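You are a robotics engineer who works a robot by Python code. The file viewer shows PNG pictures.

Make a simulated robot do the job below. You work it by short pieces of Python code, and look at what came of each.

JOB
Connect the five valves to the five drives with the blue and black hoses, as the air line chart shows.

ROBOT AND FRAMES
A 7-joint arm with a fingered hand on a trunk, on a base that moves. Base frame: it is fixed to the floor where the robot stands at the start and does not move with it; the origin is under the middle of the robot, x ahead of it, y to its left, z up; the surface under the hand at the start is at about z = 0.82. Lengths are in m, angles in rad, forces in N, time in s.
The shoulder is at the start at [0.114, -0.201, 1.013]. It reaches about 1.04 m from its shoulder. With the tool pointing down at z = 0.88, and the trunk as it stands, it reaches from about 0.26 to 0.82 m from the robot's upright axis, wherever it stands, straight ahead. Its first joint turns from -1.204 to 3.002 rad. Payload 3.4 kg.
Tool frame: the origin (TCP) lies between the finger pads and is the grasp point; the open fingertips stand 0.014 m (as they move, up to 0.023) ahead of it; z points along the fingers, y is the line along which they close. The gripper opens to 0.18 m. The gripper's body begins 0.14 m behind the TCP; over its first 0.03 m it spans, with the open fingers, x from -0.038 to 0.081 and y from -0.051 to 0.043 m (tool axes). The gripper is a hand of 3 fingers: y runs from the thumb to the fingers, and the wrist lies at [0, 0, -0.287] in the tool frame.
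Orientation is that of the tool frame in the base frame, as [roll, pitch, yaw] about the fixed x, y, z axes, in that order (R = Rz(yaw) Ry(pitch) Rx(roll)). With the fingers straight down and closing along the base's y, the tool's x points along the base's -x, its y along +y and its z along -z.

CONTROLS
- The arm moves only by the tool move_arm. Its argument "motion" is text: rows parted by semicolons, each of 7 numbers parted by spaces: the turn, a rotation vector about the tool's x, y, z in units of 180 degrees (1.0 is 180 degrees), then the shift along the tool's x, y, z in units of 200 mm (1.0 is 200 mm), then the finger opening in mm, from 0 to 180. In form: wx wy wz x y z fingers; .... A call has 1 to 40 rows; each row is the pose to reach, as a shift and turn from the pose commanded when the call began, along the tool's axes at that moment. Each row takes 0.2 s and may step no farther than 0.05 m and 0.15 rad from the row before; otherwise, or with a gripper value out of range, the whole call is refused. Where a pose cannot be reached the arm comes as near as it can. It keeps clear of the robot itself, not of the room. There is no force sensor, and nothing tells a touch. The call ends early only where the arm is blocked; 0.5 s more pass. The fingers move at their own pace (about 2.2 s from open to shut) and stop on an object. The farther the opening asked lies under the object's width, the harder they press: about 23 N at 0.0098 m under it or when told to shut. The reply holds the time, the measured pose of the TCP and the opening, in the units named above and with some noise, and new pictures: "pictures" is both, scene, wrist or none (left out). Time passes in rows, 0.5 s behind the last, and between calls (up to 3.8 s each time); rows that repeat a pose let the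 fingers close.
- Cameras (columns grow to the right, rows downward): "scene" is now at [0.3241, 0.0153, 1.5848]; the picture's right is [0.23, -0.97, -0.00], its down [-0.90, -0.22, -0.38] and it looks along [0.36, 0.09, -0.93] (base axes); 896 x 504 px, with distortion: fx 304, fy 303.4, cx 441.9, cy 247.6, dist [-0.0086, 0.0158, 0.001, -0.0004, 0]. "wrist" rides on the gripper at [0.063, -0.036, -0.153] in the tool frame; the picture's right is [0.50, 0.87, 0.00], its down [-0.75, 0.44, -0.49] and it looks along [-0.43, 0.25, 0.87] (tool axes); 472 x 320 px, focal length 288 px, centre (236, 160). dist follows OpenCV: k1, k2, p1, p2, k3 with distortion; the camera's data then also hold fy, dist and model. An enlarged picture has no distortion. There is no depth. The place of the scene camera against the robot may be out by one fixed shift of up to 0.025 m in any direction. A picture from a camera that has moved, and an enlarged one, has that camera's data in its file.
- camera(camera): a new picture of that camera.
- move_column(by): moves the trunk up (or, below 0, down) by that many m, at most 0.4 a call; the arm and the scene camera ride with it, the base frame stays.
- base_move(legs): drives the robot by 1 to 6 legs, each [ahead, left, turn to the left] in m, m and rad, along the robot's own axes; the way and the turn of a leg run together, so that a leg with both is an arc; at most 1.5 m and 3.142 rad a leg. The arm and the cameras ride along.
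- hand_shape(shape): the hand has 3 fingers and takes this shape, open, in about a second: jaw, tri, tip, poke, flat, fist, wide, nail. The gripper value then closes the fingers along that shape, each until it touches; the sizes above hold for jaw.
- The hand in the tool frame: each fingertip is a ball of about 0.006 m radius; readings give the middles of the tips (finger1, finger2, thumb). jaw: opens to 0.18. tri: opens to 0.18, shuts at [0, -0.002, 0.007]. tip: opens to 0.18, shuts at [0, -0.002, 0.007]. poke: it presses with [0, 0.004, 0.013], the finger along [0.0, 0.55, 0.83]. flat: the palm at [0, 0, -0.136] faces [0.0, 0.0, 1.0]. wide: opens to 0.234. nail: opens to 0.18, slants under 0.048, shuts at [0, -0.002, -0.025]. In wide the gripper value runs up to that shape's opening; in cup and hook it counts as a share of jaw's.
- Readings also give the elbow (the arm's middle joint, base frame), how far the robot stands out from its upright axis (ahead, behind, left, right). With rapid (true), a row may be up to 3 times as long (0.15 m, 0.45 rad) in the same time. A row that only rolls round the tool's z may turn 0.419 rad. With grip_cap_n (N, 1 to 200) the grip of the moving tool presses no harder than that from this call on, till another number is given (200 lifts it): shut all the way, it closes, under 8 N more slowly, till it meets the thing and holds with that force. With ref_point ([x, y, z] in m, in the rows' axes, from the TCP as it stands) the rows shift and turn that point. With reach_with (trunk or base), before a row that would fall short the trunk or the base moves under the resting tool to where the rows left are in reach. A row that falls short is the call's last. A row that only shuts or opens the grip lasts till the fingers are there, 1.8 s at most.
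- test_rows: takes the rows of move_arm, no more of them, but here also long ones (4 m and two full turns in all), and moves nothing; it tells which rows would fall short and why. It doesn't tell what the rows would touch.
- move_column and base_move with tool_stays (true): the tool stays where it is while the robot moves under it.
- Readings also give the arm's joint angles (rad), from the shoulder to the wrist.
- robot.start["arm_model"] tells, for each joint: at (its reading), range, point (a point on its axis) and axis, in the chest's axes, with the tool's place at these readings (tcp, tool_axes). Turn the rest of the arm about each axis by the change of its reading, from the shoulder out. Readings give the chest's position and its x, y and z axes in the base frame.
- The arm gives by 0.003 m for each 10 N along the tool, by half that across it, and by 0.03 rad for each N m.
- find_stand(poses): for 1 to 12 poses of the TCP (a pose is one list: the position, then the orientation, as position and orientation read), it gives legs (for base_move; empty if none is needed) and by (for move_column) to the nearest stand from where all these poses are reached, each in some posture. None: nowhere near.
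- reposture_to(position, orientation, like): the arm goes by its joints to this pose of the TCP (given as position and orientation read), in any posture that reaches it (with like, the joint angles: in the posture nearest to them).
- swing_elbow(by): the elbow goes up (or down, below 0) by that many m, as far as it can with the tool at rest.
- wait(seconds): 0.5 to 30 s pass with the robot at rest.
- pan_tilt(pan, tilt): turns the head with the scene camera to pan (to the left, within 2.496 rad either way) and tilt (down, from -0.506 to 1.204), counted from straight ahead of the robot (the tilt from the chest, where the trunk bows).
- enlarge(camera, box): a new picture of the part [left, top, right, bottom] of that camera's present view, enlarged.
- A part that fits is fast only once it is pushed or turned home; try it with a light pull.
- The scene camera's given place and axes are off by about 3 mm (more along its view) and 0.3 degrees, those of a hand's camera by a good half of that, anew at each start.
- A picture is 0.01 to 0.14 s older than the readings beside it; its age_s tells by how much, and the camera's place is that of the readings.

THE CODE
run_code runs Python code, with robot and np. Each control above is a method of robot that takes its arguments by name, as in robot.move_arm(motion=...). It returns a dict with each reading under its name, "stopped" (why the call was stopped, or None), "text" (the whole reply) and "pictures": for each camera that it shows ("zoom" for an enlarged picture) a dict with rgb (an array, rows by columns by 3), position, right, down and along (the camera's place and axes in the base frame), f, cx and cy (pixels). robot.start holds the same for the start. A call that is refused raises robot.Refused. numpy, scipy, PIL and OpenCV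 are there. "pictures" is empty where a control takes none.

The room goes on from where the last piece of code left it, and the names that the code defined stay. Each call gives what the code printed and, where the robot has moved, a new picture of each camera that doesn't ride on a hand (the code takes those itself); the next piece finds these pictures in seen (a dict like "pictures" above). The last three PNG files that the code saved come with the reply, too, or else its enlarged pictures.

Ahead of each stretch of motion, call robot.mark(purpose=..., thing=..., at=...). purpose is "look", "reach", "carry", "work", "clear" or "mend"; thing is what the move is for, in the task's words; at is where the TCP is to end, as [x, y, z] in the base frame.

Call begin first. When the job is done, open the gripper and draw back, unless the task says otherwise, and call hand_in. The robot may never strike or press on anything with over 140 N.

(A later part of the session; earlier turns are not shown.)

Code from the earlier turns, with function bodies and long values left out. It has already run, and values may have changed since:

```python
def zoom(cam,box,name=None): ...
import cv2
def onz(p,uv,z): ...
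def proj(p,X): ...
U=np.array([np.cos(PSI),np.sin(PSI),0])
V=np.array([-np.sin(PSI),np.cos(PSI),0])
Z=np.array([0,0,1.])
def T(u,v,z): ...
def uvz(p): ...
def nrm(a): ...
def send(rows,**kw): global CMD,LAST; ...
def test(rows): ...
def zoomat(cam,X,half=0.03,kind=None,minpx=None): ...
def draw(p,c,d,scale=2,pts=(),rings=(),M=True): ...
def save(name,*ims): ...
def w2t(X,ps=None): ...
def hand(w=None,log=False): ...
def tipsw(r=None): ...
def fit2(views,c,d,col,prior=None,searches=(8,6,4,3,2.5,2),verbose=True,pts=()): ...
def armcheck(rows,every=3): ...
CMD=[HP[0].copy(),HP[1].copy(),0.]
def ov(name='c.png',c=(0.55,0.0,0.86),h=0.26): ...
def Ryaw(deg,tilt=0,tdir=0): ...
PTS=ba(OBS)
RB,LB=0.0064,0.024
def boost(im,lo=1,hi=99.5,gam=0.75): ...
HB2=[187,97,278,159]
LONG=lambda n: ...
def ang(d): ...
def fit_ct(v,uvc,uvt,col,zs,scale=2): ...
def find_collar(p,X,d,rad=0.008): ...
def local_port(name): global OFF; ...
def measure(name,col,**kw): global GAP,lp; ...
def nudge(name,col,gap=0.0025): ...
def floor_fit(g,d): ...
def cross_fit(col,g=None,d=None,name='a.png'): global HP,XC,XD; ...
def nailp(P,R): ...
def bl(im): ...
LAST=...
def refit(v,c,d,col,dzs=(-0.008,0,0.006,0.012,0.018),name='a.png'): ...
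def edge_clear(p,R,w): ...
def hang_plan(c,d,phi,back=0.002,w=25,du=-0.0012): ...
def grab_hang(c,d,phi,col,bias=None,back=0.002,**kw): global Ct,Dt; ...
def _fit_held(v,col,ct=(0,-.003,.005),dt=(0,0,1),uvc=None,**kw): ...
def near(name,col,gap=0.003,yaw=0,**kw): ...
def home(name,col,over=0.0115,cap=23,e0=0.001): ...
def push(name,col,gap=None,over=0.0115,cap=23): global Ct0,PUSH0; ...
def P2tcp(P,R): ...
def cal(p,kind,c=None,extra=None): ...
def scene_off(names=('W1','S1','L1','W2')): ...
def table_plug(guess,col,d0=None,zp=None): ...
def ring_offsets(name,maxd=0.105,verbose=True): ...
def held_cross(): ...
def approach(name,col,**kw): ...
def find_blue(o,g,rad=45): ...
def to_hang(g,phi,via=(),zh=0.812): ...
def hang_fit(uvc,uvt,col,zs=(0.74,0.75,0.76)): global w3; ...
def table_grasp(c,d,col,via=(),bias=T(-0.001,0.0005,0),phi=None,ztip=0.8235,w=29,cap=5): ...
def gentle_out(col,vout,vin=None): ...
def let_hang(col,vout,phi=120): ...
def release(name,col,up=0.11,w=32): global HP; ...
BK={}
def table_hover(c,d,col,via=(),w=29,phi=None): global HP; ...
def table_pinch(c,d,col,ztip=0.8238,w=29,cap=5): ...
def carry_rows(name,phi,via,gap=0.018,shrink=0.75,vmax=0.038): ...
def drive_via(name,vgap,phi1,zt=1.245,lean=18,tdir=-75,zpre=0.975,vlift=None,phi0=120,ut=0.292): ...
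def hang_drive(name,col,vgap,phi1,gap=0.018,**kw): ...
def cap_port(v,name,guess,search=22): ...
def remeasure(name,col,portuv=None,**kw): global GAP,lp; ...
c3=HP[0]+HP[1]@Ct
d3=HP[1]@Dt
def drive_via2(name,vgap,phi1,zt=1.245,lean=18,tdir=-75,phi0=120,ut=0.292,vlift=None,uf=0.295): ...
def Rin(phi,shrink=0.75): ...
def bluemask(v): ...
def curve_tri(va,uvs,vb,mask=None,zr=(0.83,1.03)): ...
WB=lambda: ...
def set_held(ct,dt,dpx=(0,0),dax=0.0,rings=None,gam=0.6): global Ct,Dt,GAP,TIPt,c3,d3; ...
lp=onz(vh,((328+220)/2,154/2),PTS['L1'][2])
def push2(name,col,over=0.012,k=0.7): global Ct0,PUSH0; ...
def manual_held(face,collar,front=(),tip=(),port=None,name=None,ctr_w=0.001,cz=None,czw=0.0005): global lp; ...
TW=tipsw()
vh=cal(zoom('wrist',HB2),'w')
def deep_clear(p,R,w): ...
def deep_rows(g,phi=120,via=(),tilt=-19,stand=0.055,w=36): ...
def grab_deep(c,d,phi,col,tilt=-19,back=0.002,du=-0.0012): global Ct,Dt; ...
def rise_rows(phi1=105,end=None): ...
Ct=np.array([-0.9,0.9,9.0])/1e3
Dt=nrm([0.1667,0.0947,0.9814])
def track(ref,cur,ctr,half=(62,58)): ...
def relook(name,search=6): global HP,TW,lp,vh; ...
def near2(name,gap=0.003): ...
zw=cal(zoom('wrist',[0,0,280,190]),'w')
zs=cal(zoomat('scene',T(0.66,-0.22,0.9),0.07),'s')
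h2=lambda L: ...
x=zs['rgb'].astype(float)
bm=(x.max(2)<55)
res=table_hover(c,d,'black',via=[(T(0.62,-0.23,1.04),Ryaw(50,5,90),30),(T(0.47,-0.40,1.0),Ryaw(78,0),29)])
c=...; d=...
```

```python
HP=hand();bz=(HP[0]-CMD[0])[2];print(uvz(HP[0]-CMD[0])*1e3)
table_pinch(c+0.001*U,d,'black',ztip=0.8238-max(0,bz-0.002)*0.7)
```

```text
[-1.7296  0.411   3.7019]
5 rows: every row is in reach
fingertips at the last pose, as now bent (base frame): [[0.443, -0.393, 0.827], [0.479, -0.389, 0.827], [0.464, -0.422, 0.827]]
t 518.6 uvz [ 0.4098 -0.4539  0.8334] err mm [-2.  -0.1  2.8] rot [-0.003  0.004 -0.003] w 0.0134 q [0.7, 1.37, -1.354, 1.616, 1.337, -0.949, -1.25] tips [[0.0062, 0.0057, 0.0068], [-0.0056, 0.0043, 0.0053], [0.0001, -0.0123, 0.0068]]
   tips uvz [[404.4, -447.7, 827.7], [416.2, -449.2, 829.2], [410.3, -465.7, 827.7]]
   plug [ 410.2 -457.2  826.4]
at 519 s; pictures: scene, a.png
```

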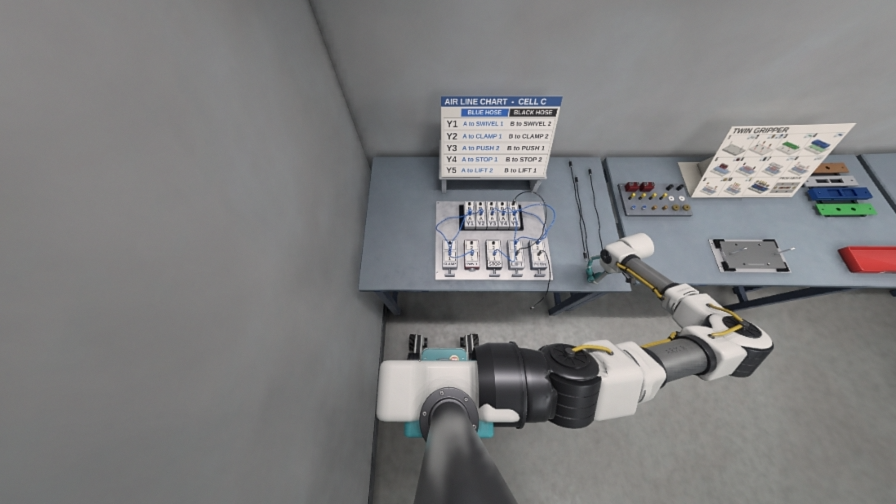

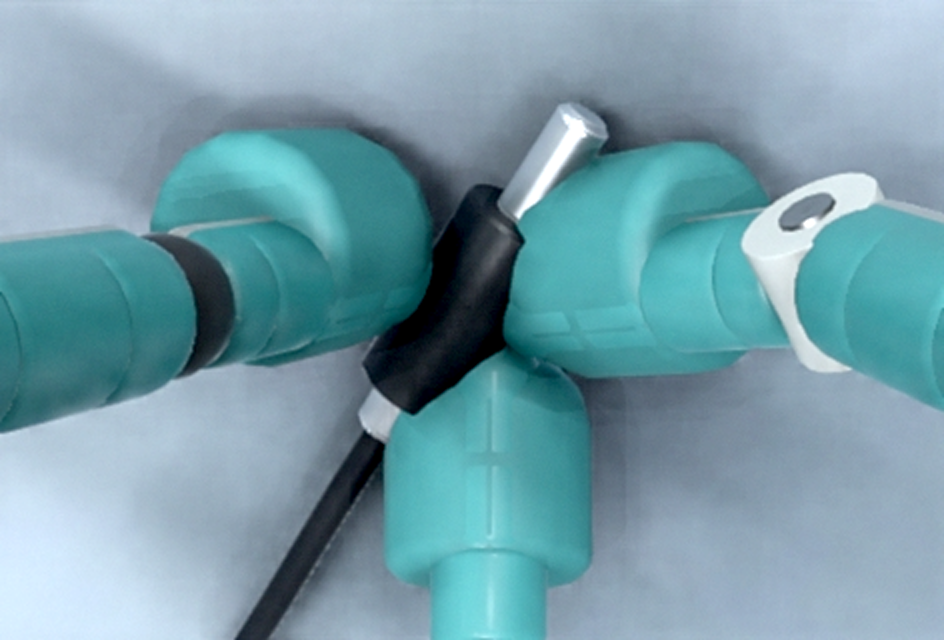

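```python
def held_cross(): 
    t=np.array(LAST['fingertips']);g=0.5*(t[0,1]+t[1,1])-t[2,1];print('   pinch gap',round(g*1e3,1));return g>0.0148
ok=gentle_out('black',-0.452,-0.455)
if not ok: h=zoomat('wrist',tipsw().mean(0),0.06);save('a.png',cv2.resize(boost(h['rgb']),None,fx=2,fy=2,interpolation=cv2.INTER_CUBIC))
```

```text
6 rows: every row is in reach
fingertips at the last pose, as now bent (base frame): [[0.397, -0.402, 0.833], [0.41, -0.401, 0.833], [0.406, -0.418, 0.833]]
t 521.0 uvz [ 0.3514 -0.4518  0.8384] err mm [-2.5 -0.6  2.4] rot [-0.003  0.003 -0.001] w 0.0141 q [0.618, 1.499, -1.384, 1.778, 1.29, -0.846, -1.182] tips [[0.0062, 0.0051, 0.005], [-0.0056, 0.0043, 0.0053], [0.0001, -0.0123, 0.0068]]
   pinch gap 17.0
[2, 1, 7, 12, 13, 16, 19, 20]
8 rows: every row is in reach
fingertips at the last pose, as now bent (base frame): [[0.343, -0.405, 0.773], [0.353, -0.404, 0.778], [0.351, -0.422, 0.774]]
t 526.6 uvz [ 0.2949 -0.4486  0.7797] err mm [-1.4 -0.3  3.5] rot [-0.002 -0.     0.002] w 0.0141 q [-0.777, 0.681, 0.356, 1.826, 0.845, -0.747, -1.712] tips [[0.0062, 0.0051, 0.005], [-0.0047, 0.0049, 0.0048], [0.0001, -0.0123, 0.0068]]
   pinch gap 17.3
at 527 s; pictures: scene, a.png, b.png
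```

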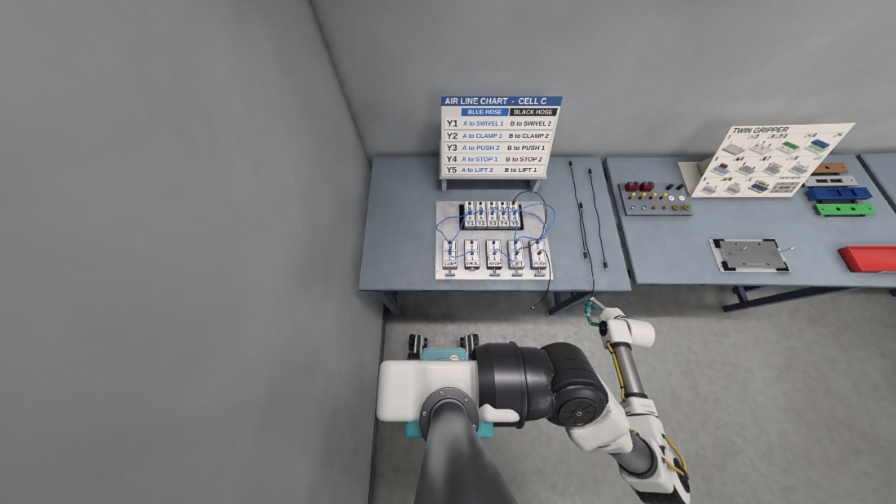

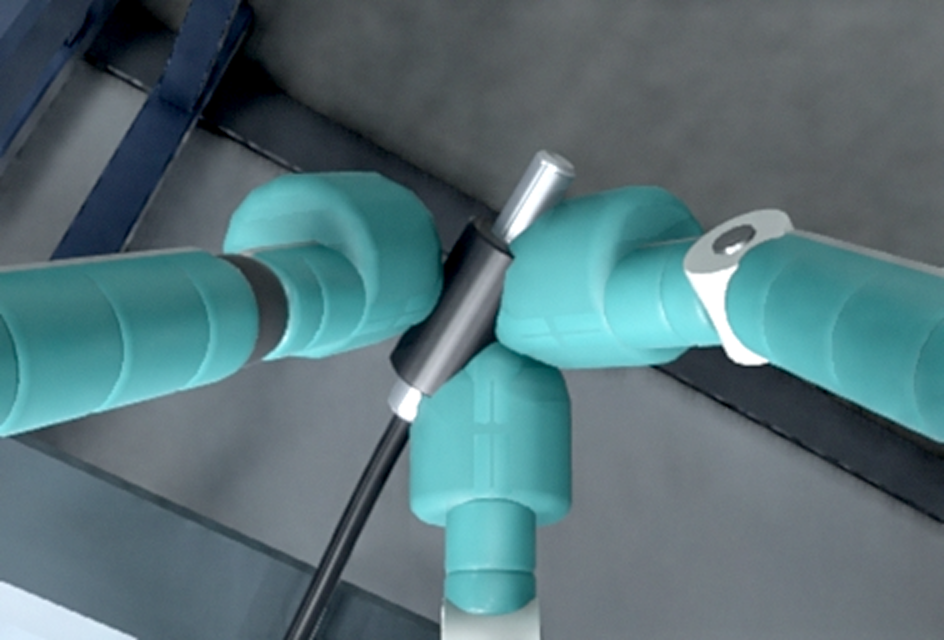

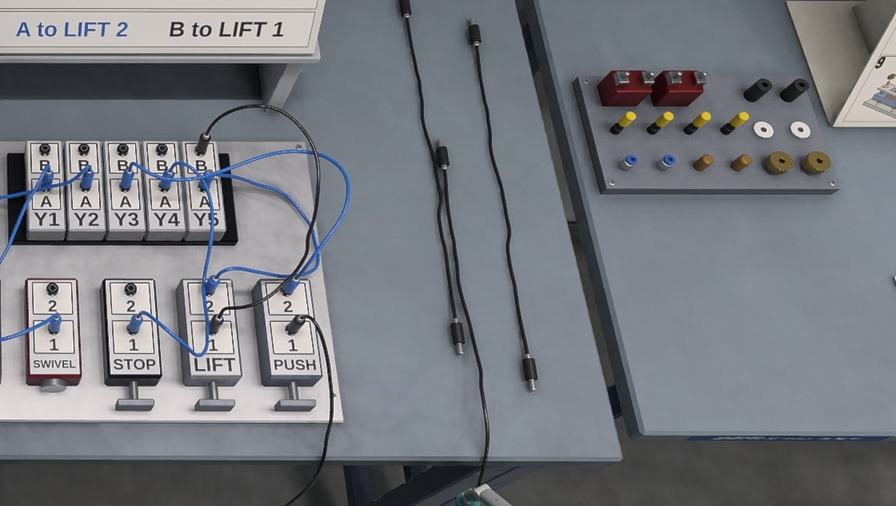

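```python
let_hang('black',-0.452)
```

```text
9 rows: every row is in reach
fingertips at the last pose, as now bent (base frame): [[0.35, -0.415, 0.788], [0.359, -0.409, 0.789], [0.366, -0.426, 0.787]]
t 530.5 uvz [ 0.3054 -0.4568  0.7932] err mm [-1.5 -1.   3.2] rot [-0.001  0.002 -0.002] w 0.0369 q [-0.555, 1.093, 0.033, 1.756, 1.005, -1.105, -1.915] tips [[0.0213, 0.0119, 0.0073], [-0.0217, 0.0124, 0.0067], [-0.0002, -0.0242, 0.0075]]
at 531 s; pictures: scene, a.png
```

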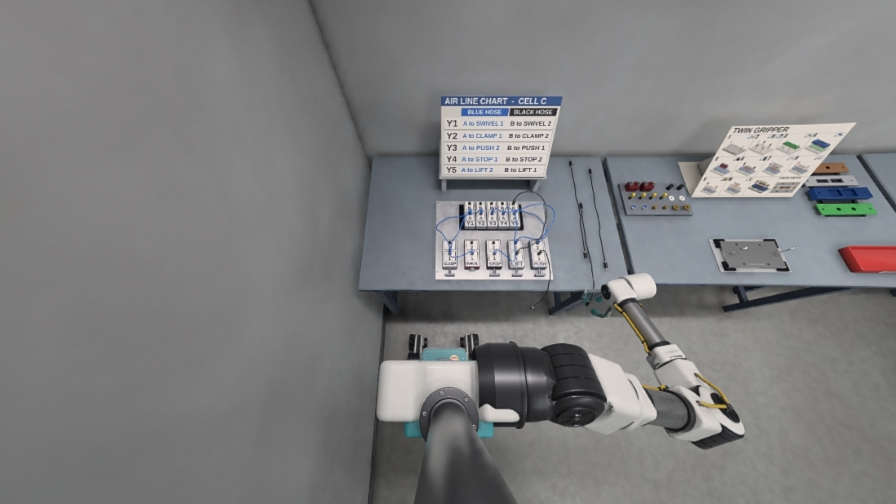

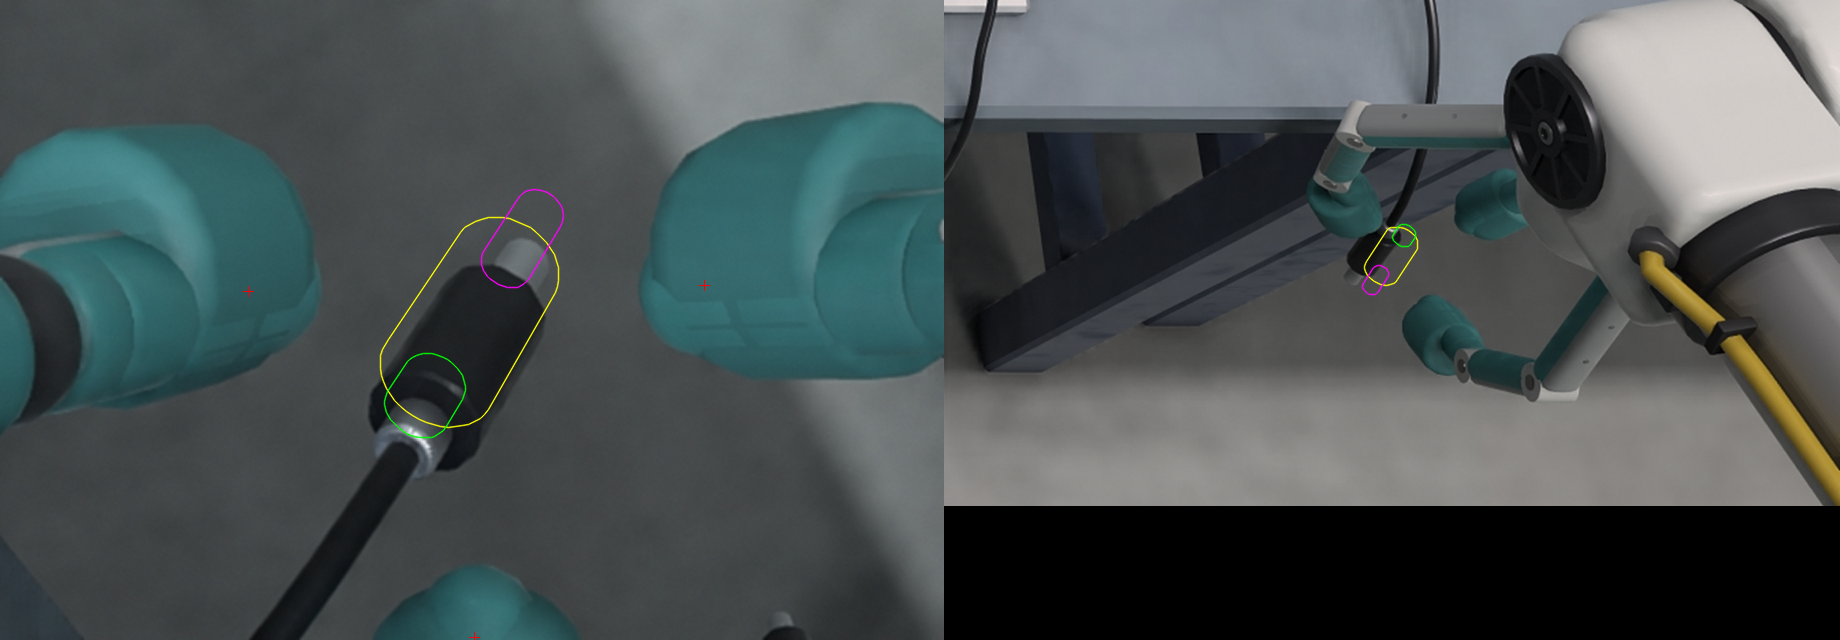

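```python
cc,dd=hang_fit((405,450),(522,261),'black',zs=(0.75,0.76))
```

```text
188 [ 0.3125 -0.4501  0.7554] [-0.336   0.0211 -0.9416]
188 [ 0.3126 -0.45    0.7553] [-0.3365  0.0211 -0.9415]
282 [ 0.3121 -0.4507  0.7573] [-0.3328  0.0252 -0.9427]
284 [ 0.3121 -0.4507  0.7573] [-0.3328  0.0252 -0.9427]
284 [ 0.3121 -0.4507  0.7573] [-0.3328  0.0253 -0.9427]
283 [ 0.3121 -0.4507  0.7573] [-0.3325  0.0254 -0.9428]
at 531 s; pictures: a.png
```

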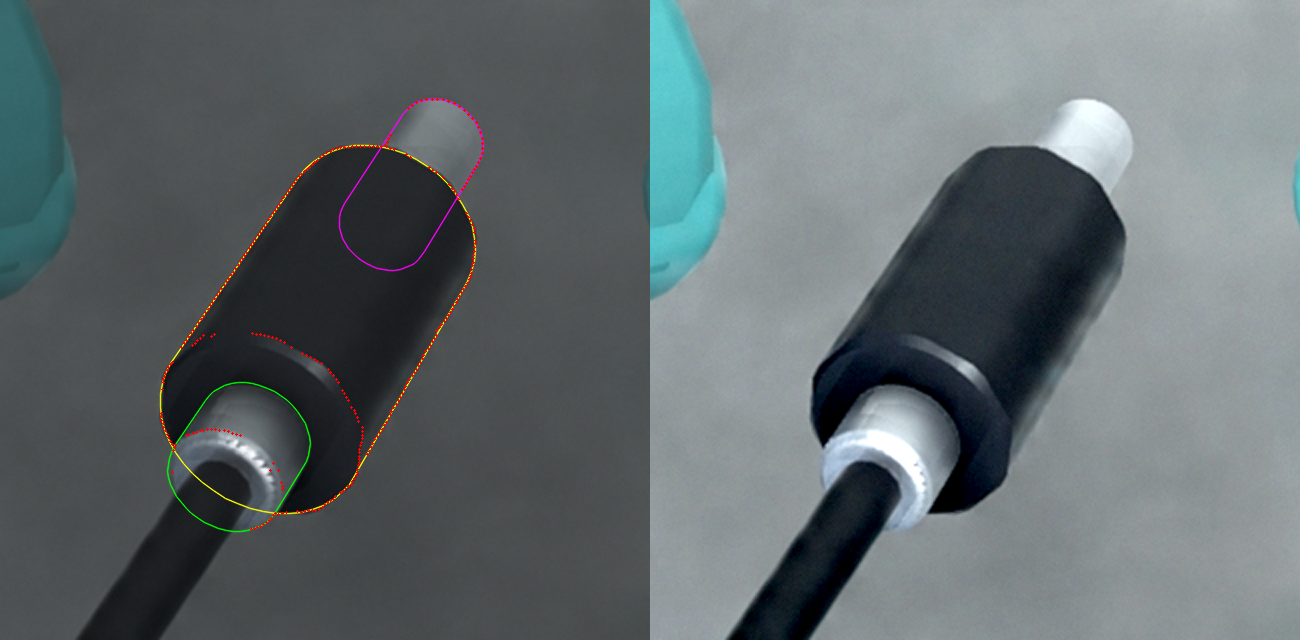

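```python
r=grab_hang(cc,dd,120,'black',back=0.0035)
```

```text
droop 71 tilt -5.0 theta 24
bias [-1.5 -0.8  3.3]
clear [4, 3]
5 rows: every row is in reach
fingertips at the last pose, as now bent (base frame): [[0.34, -0.413, 0.759], [0.373, -0.387, 0.762], [0.378, -0.429, 0.763]]
t 532.8 uvz [ 0.3121 -0.4485  0.7685] err mm [-0.8  1.7  3.6] rot [-0.002  0.005 -0.002] w 0.0137 q [-0.518, 1.04, -0.021, 1.719, 0.941, -1.035, -1.92] tips [[0.0073, 0.004, 0.006], [-0.0095, 0.0059, 0.0059], [-0.0001, -0.0131, 0.0063]]
  front 27 stem 22 score 83 tip before stem [ 6.2  1.6 33.2]
  tool c [ 0.  -2.   9.2] d [0.2728 0.167  0.9475] theta 18.7 tip [ 6.8  2.1 32.9] dist to fingers [10.  12.1 10.4] axial [-0.  -4.4 -4.6]
at 533 s; pictures: scene, a.png
```

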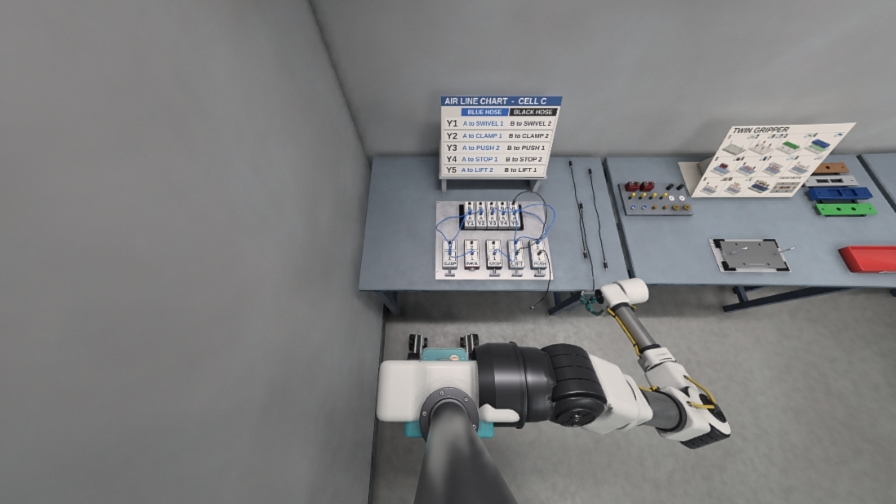

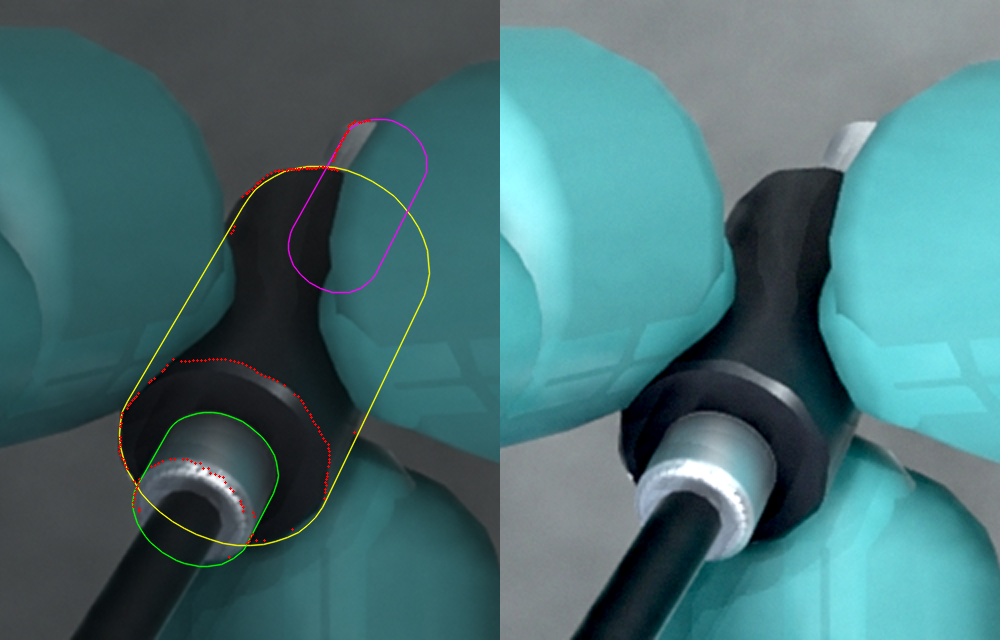

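```python
def far_via(name,vgap,phi1,zt=1.25,lean=18,tdir=-75,ut=0.288,zlow=1.03,ulow=0.30,l2=16,vl=None,fr=(0.02,0.15,0.3,0.42,0.58,0.75,0.95,1.0)):
    v0=CMD[0]@V;f=lambda i:120+(phi1-120)*fr[i];vl=v0+0.03 if vl is None else vl;up,vp=uvz(PTS[name])[:2]
    return [(T(0.305,v0,0.86),Ryaw(f(0),0)),(T(0.298,0.5*(v0+vl),1.04),Ryaw(f(1),0.5*lean,tdir*0.6)),(T(ut,vl-0.008,zt-0.05),Ryaw(f(2),0.85*lean,tdir)),(T(ut,vl+0.008,zt),Ryaw(f(3),lean,tdir)),
        (T(0.295,vl+0.08,zt-0.07),Ryaw(f(4),lean,tdir*0.55)),(T(ulow,-0.24,zlow+0.05),Ryaw(f(5),l2+2,-15)),(T(ulow+0.008,vgap-0.05,zlow),Ryaw(f(6),l2+3,-12)),(T(0.36,vgap-0.015,zlow-0.01),Ryaw(f(7),l2+2,-15)),(T(up-0.05,0.6*vp+0.4*vgap,0.99),None)]
for kw in [dict(),dict(zlow=1.0,l2=19),dict(zlow=0.99,l2=22,ulow=0.31)]:
    via=far_via('S2',-0.02,-90,**kw);rows=carry_rows('S2',-90,via,gap=0.016,shrink=0.75,vmax=0.04);t=test(rows)
    if 'every row' in t: break
armcheck(rows,3)
```

```text
39 rows: every row is in reach
fingertips at the last pose, as now bent (base frame): [[0.539, -0.004, 0.914], [0.524, -0.008, 0.917], [0.531, 0.012, 0.917]]
   0 tcp [ 0.31 -0.45  0.79] wrist [ 0.29 -0.45  1.07] elbow [-0.04 -0.41  1.24] [-0.5  1.1  0.   1.7  1.  -1.1 -1.9] 0.0 0.62
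   3 tcp [ 0.3  -0.45  0.91] wrist [ 0.31 -0.45  1.19] elbow [-0.05 -0.43  1.27] [-0.7  1.1  0.4  2.   1.1 -1.4 -1.7] 0.0 0.46
   6 tcp [ 0.3  -0.44  1.02] wrist [ 0.33 -0.46  1.31] elbow [-0.04 -0.44  1.3 ] [-0.7  1.2  0.7  2.   1.4 -1.7 -1.4] 0.0 0.27
   9 tcp [ 0.29 -0.43  1.14] wrist [ 0.32 -0.49  1.42] elbow [-0.04 -0.45  1.33] [-0.9  1.2  1.1  2.   1.7 -1.9 -1. ] 0.0 0.08
   12 tcp [ 0.29 -0.42  1.22] wrist [ 0.31 -0.5   1.5 ] elbow [-0.03 -0.46  1.37] [-1.   1.3  1.5  2.   1.9 -2.  -0.6] 0.005 0.0
   15 tcp [ 0.29 -0.41  1.25] wrist [ 0.32 -0.49  1.52] elbow [-0.02 -0.46  1.39] [-1.1  1.3  1.6  2.   2.  -2.  -0.1] 0.014 0.0
   18 tcp [ 0.29 -0.36  1.2 ] wrist [ 0.35 -0.42  1.48] elbow [-0.   -0.46  1.37] [-0.9  1.4  1.2  2.1  1.9 -2.   0.4] 0.0 0.0
   21 tcp [ 0.3  -0.31  1.14] wrist [ 0.37 -0.35  1.42] elbow [ 0.02 -0.46  1.37] [-0.8  1.4  0.9  2.3  1.8 -1.9  0.9] 0.0 0.14
   24 tcp [ 0.3  -0.25  1.08] wrist [ 0.38 -0.27  1.36] elbow [ 0.07 -0.46  1.42] [-0.7  1.6  0.5  2.3  1.8 -1.6  1.4] 0.0 0.17
   27 tcp [ 0.3  -0.16  1.05] wrist [ 0.39 -0.18  1.32] elbow [ 0.18 -0.41  1.52] [-0.8  2.   0.4  2.4  1.8 -1.1  2. ] 0.0 0.1
   30 tcp [ 0.31 -0.07  1.03] wrist [ 0.4  -0.09  1.3 ] elbow [ 0.28 -0.33  1.55] [-1.   2.4  0.5  2.4  1.9 -0.9  2.6] 0.0 0.11
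   33 tcp [ 0.41 -0.04  1.01] wrist [ 0.49 -0.07  1.29] elbow [ 0.33 -0.29  1.53] [-1.1  2.5  0.7  2.1  2.  -0.9  2.6] 0.0 0.04
   36 tcp [ 0.51 -0.06  0.96] wrist [ 0.58 -0.12  1.29] elbow [ 0.34 -0.27  1.53] [-1.2  2.6  0.6  1.8  2.1 -0.8  2.3] 0.073 0.0
   38 tcp [ 0.53 -0.07  0.92] wrist [ 0.6  -0.15  1.29] elbow [ 0.34 -0.27  1.53] [-1.2  2.6  0.6  1.6  2.2 -0.8  2.2] 0.13 0.0
at 533 s; pictures: scene
```

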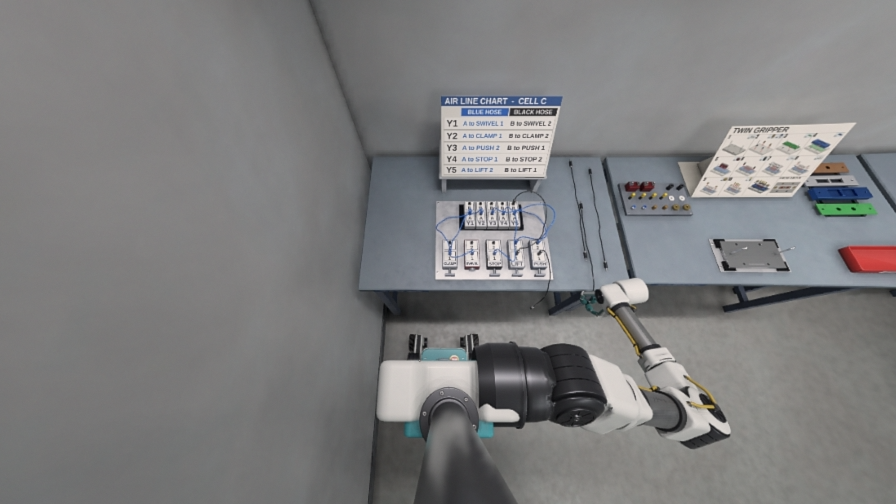

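```python
def carry2(name,phi,via,gap=0.016,shrink=0.75,vmax=0.04,view=(0.5,0,0.85),h=0.25):
    global lp,HP,TW,vh
    rows=carry_rows(name,phi,via,gap,shrink,vmax)
    if 'every row' not in test(rows): return
    robot.mark(purpose='carry',thing='black hose to %s'%LONG(name),at=[float(x) for x in PTS[name]+0.03*Z])
    ref=vh;ctr=proj(vh,c3-LB/2*d3);r=send(rows)
    HP=hand(log=True);TW=tipsw();vh=cal(zoom('wrist',HB2),'w');sh,q=track(ref,vh,ctr);print('  shift px',sh,round(float(q),2))
    lp=local_port(name);print('  port px',np.round(proj(vh,lp)*2+.5-[220,0]));set_held(Ct,Dt,sh if q>0.5 else (0,0));ov('b.png',view,h);return r
r=carry2('S2',-90,via,view=(0.5,-0.1,0.82),h=0.3)
```

```text
39 rows: every row is in reach
fingertips at the last pose, as now bent (base frame): [[0.539, -0.004, 0.914], [0.524, -0.008, 0.917], [0.531, 0.012, 0.917]]
t 543.6 uvz [ 0.5302 -0.0653  0.921 ] err mm [-0.9  1.   1.3] rot [0.    0.    0.001] w 0.0145 q [0.86, 0.712, -1.089, 1.665, 1.293, -1.642, 2.407] tips [[0.005, 0.0021, 0.0062], [-0.0089, 0.0049, 0.0063], [-0.0001, -0.0131, 0.0063]]
  shift px [-24.  18.] 0.59
  rings {'S2': [0.04, -2.03], 'W2': [-0.19, -1.94]}
  port px [430.  29.]
c [-1.5 -2.8  8.7] tip [ 5.4  1.4 32.4] gap [-2.34 -0.23 18.21] tilt [ 0.064 -0.04 ]
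at 546 s; pictures: scene, a.png, b.png
```

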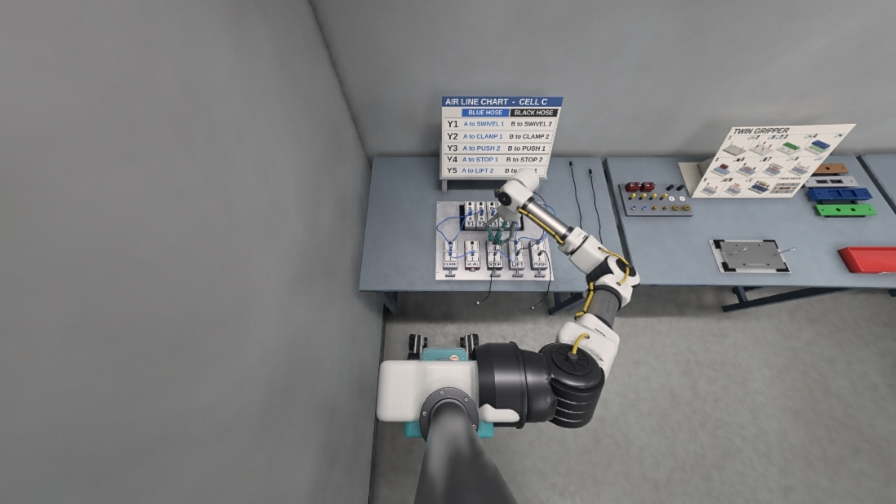

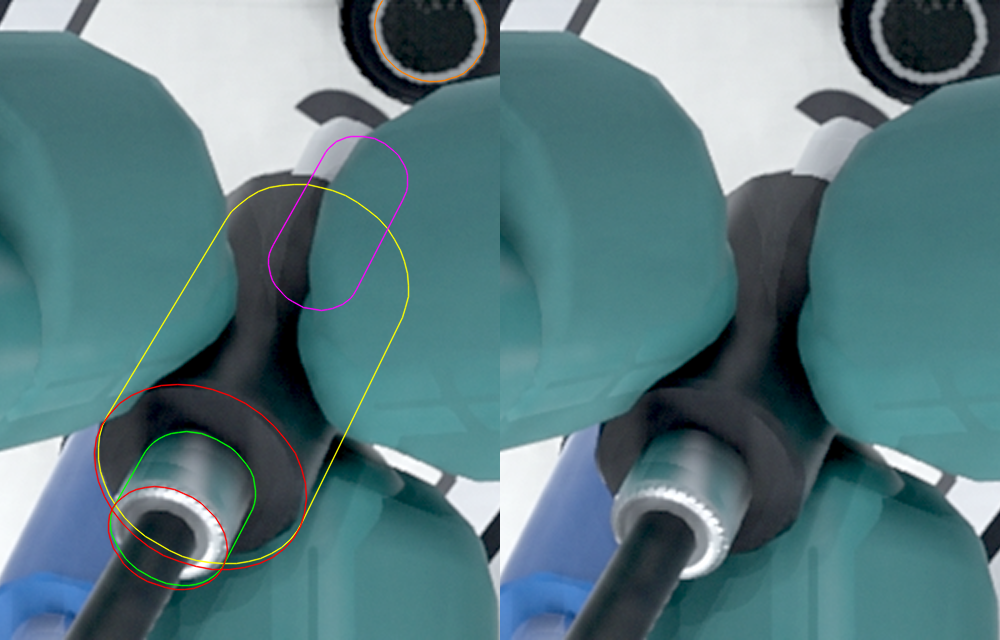

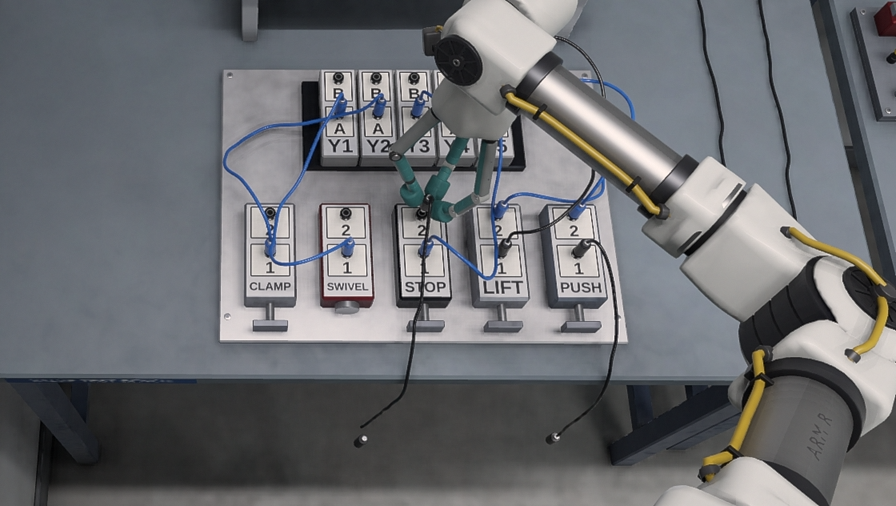

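```python
o=ov('b.png',(0.5,-0.1,0.82),0.3);g=onz(o,(362,435),0.63);print(uvz(g));z=zoomat('scene',g,0.02,minpx=22);save('a.png',boost(z['rgb']))
```

```text
[ 0.3194 -0.0106  0.63  ]
at 550 s; pictures: b.png, a.png
```

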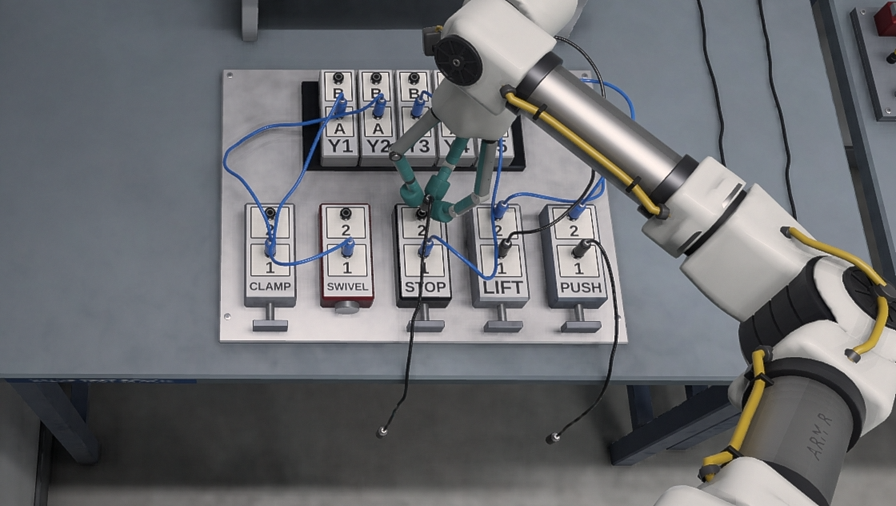

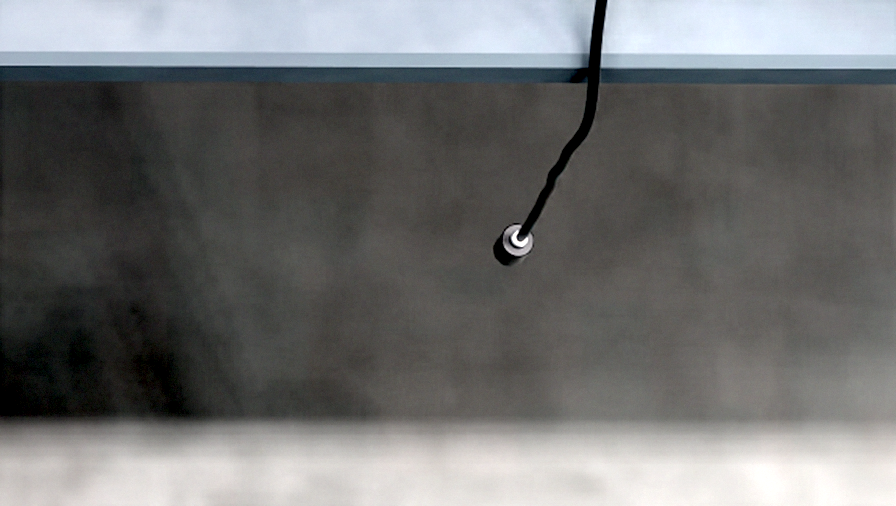

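```python
manual_held((201,470),(170,533),front=[(275,171),(237,186),(322,179),(96,450),(322,462)],tip=[(294,172),(315,134),(345,117),(370,126)],port=(429,30),name='S2',cz=0.0088)
cA,dA=c3.copy(),d3.copy()
c_,d_=fit2([vh],c3,d3,'black',searches=(2.5,2,2));print(np.round(w2t(c_,HP)*1e3,1),np.round(w2t(c_+0.025*d_,HP)*1e3,1))
```

```text
res [-1.2  0.5 -0.3 -0.4  0.4 -0.5 -1.6  0.4 -1.3 -0.  -0.6  1.3 -0.3  1.1  1.   0.1  0.3 -0.1 -0.1]
c [-1.1 -3.3  9. ] tip [ 5.9  0.1 32.7] gap [-1.83  1.08 17.92] tilt [ 0.068 -0.011]
fit {'body': 86, 'collar': 34, 'stem': 16} score 115.0 c [ 0.5253 -0.0637  0.9111] d [ 0.0825 -0.0088 -0.9966]
[-2.  -3.  11.1] [ 5.3  0.4 34.8]
at 550 s; pictures: a.png
```

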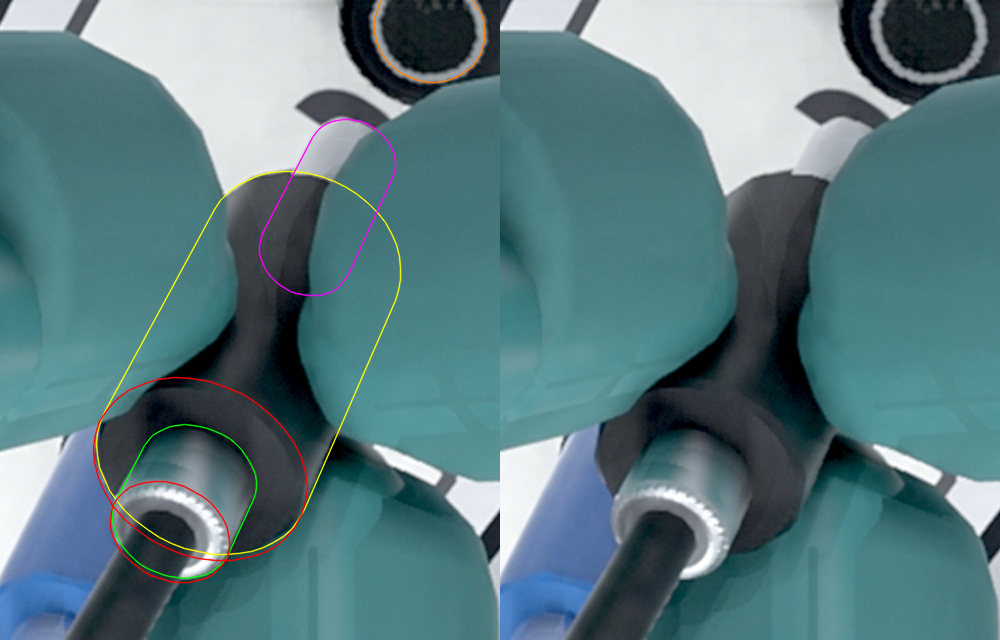

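```python
cm=0.35*cA+0.65*c_;dm=nrm(0.35*dA+0.65*d_);set_held(w2t(cm,HP),HP[1].T@dm)
near2('S2',gap=0.0035)
```

```text
c [-1.7 -3.1 10.3] tip [ 5.5  0.3 34. ] gap [-2.48  1.04 16.7 ] tilt [ 0.078 -0.01 ]
t 551.3 uvz [ 0.5346 -0.0667  0.9073] err mm [-1.7  0.9  1. ] rot [-0.005 -0.002 -0.001] w 0.0143 q [0.883, 0.653, -1.098, 1.532, 1.333, -1.676, 2.349] tips [[0.005, 0.0021, 0.0062], [-0.0093, 0.0043, 0.0054], [-0.0001, -0.0131, 0.0063]]
  shift px [-2.  0.] 0.82
  rings {'W2': [-0.82, -1.21]}
  arc S2 [ 0.17 -0.23  0.  ] q 42
  port px [385. 121.]
c [-1.7 -3.2 10.3] tip [ 5.4  0.2 34. ] gap [-0.82  1.13  4.28] tilt [ 0.002 -0.007]
at 551 s; pictures: scene, a.png
```

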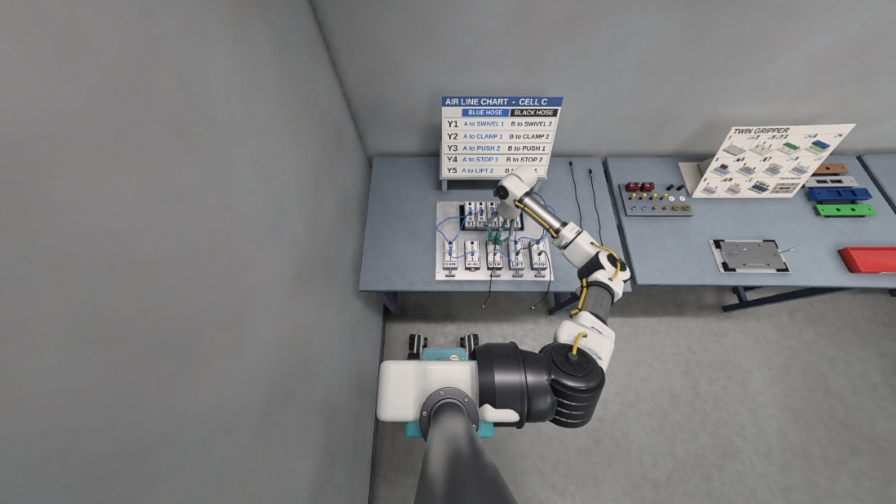

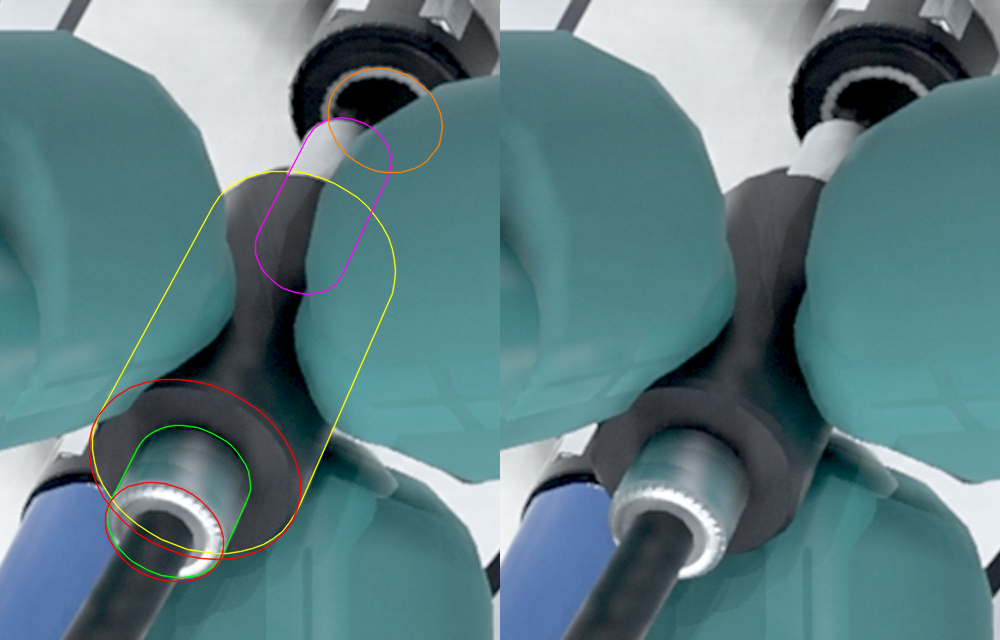

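```python
GAP=T(-0.00075,0.00095,0.0042);push2('S2','black',k=0.9)
```

```text
t 552.4 uvz [ 0.5358 -0.0676  0.8989] err mm [-1.1  0.9  4.8] rot [-0.005 -0.002 -0.001] w 0.0133 q [0.874, 0.644, -1.101, 1.504, 1.323, -1.66, 2.328] tips [[0.0048, 0.0023, 0.0059], [-0.0093, 0.0043, 0.0054], [-0.0001, -0.0131, 0.0063]]
  blocked by mm 2.9
t 553.8 uvz [ 0.541  -0.0695  0.8824] err mm [ 4.3 -0.3  5.3] rot [-0.001 -0.007 -0.004] w 0.0132 q [0.866, 0.627, -1.107, 1.461, 1.307, -1.637, 2.304] tips [[-0.0009, -0.002, 0.0026], [-0.001, 0.0047, 0.0034], [0.0004, -0.008, 0.0044]]
  push mm 3.3 hand travel past entry 21.7
at 554 s; pictures: scene, b.png, a.png
```

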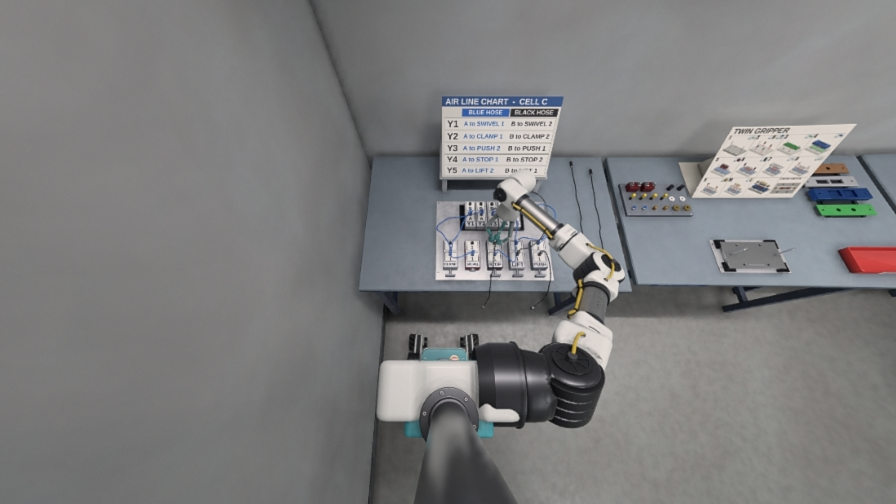

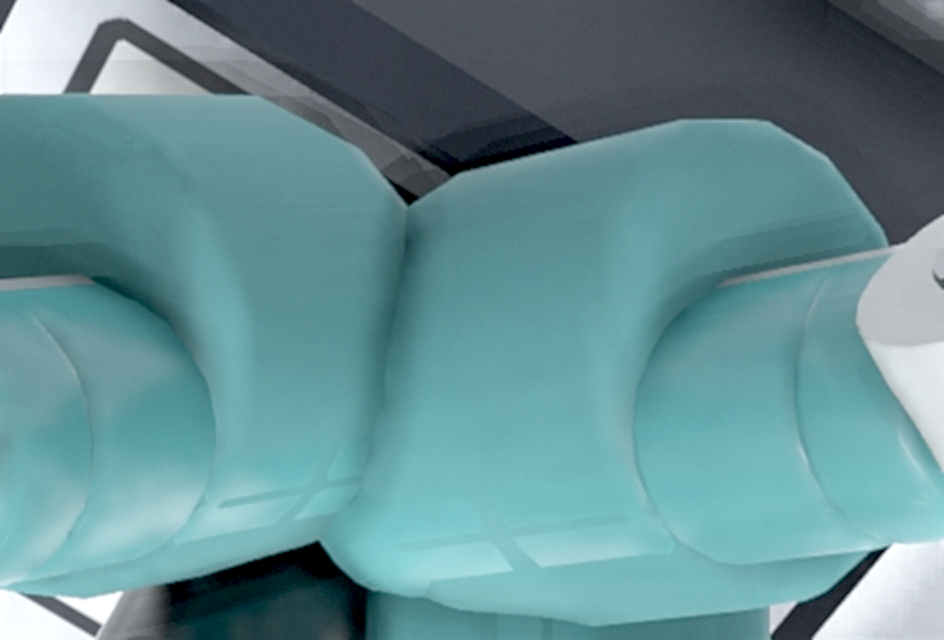

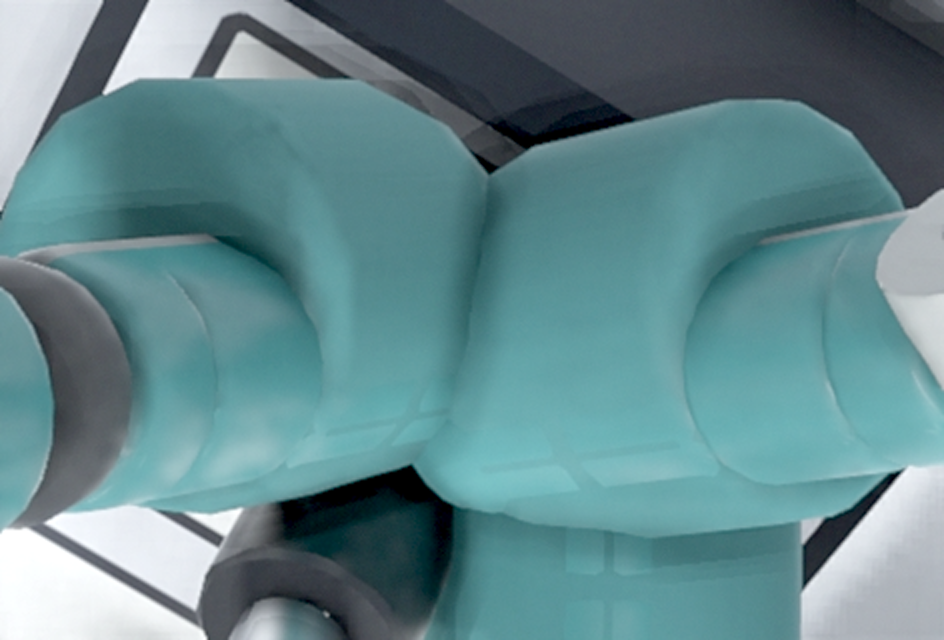

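```python
HP=hand();z=cal(zoomat('wrist',PTS['S2']+0.02*Z,0.022),'w');cS=lp+0.012*Z
vb=dict(z);vb['rgb']=boost(z['rgb'],gam=0.6)
zs=cal(zoomat('scene',PTS['S2']+0.015*Z,0.02,minpx=20),'s');zb=dict(zs);zb['rgb']=boost(zs['rgb'],gam=0.6)
save('a.png',draw(vb,cS,-Z,M=False));save('b.png',draw(zb,PTS['S2']+0.012*Z,-Z,scale=1,M=False),zb['rgb'])
```

```text
at 554 s; pictures: a.png, b.png
```

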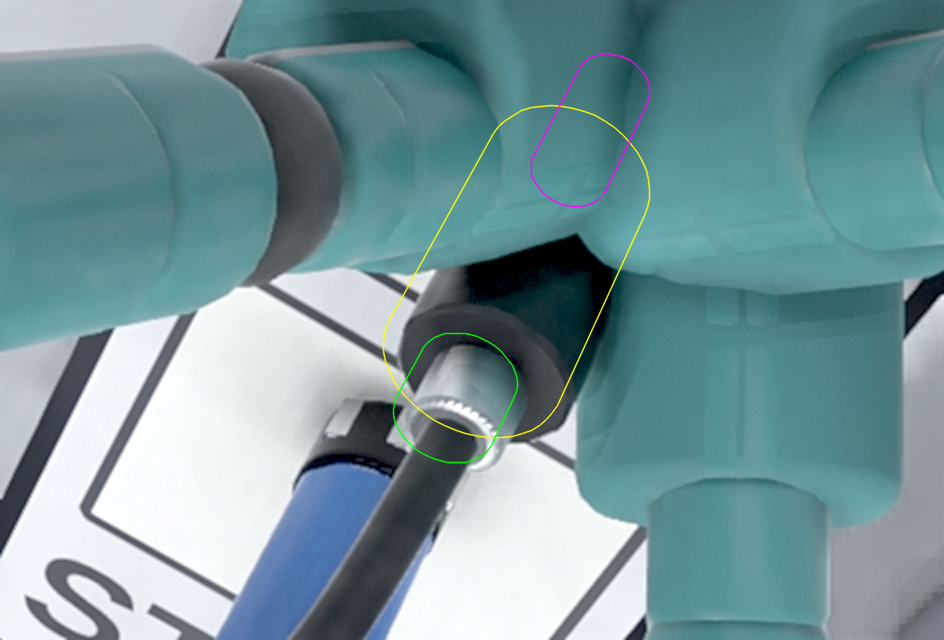

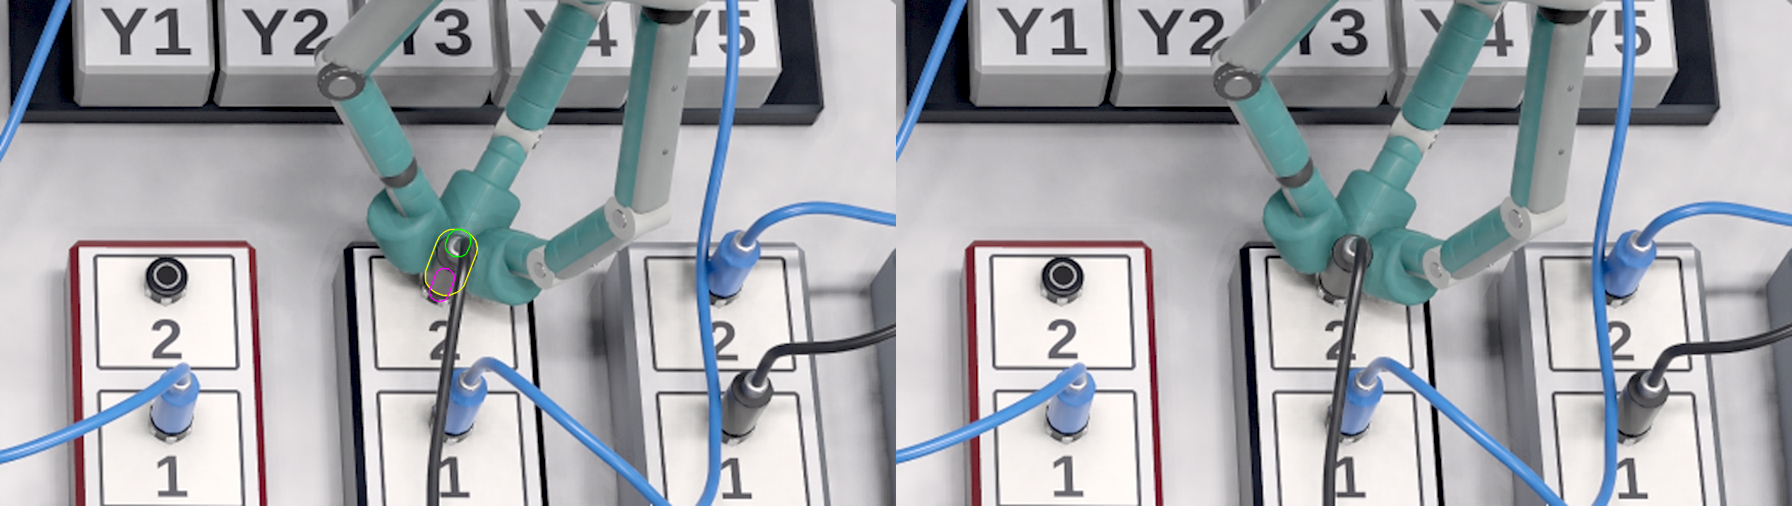

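```python
p0=CMD[0].copy();R=CMD[1]
robot.mark(purpose='clear',thing='black hose',at=[float(x) for x in p0+0.03*Z])
send([(p0+0.003*Z+0.003*U,R,32),(p0+0.016*Z+0.001*U,R,32),(p0+0.03*Z,R,32)],grip_cap_n=14)
HP=hand();z=cal(zoomat('wrist',PTS['S2']+0.012*Z,0.02),'w');vb=dict(z);vb['rgb']=boost(z['rgb'],gam=0.7);save('a.png',draw(vb,None,None))
zs=zoomat('scene',PTS['S2']+0.015*Z-0.02*U-0.04*V,0.02,minpx=16);save('b.png',boost(zs['rgb'],gam=0.7))
```

```text
t 555.2 uvz [ 0.5352 -0.0692  0.9109] err mm [-1.5 -0.7  3.8] rot [-0.005 -0.002  0.001] w 0.0335 q [0.878, 0.653, -1.086, 1.534, 1.33, -1.682, 2.347] tips [[0.0201, 0.0117, 0.0068], [-0.0201, 0.0115, 0.0068], [0.0005, -0.0226, 0.0067]]
at 555 s; pictures: scene, a.png, b.png
```

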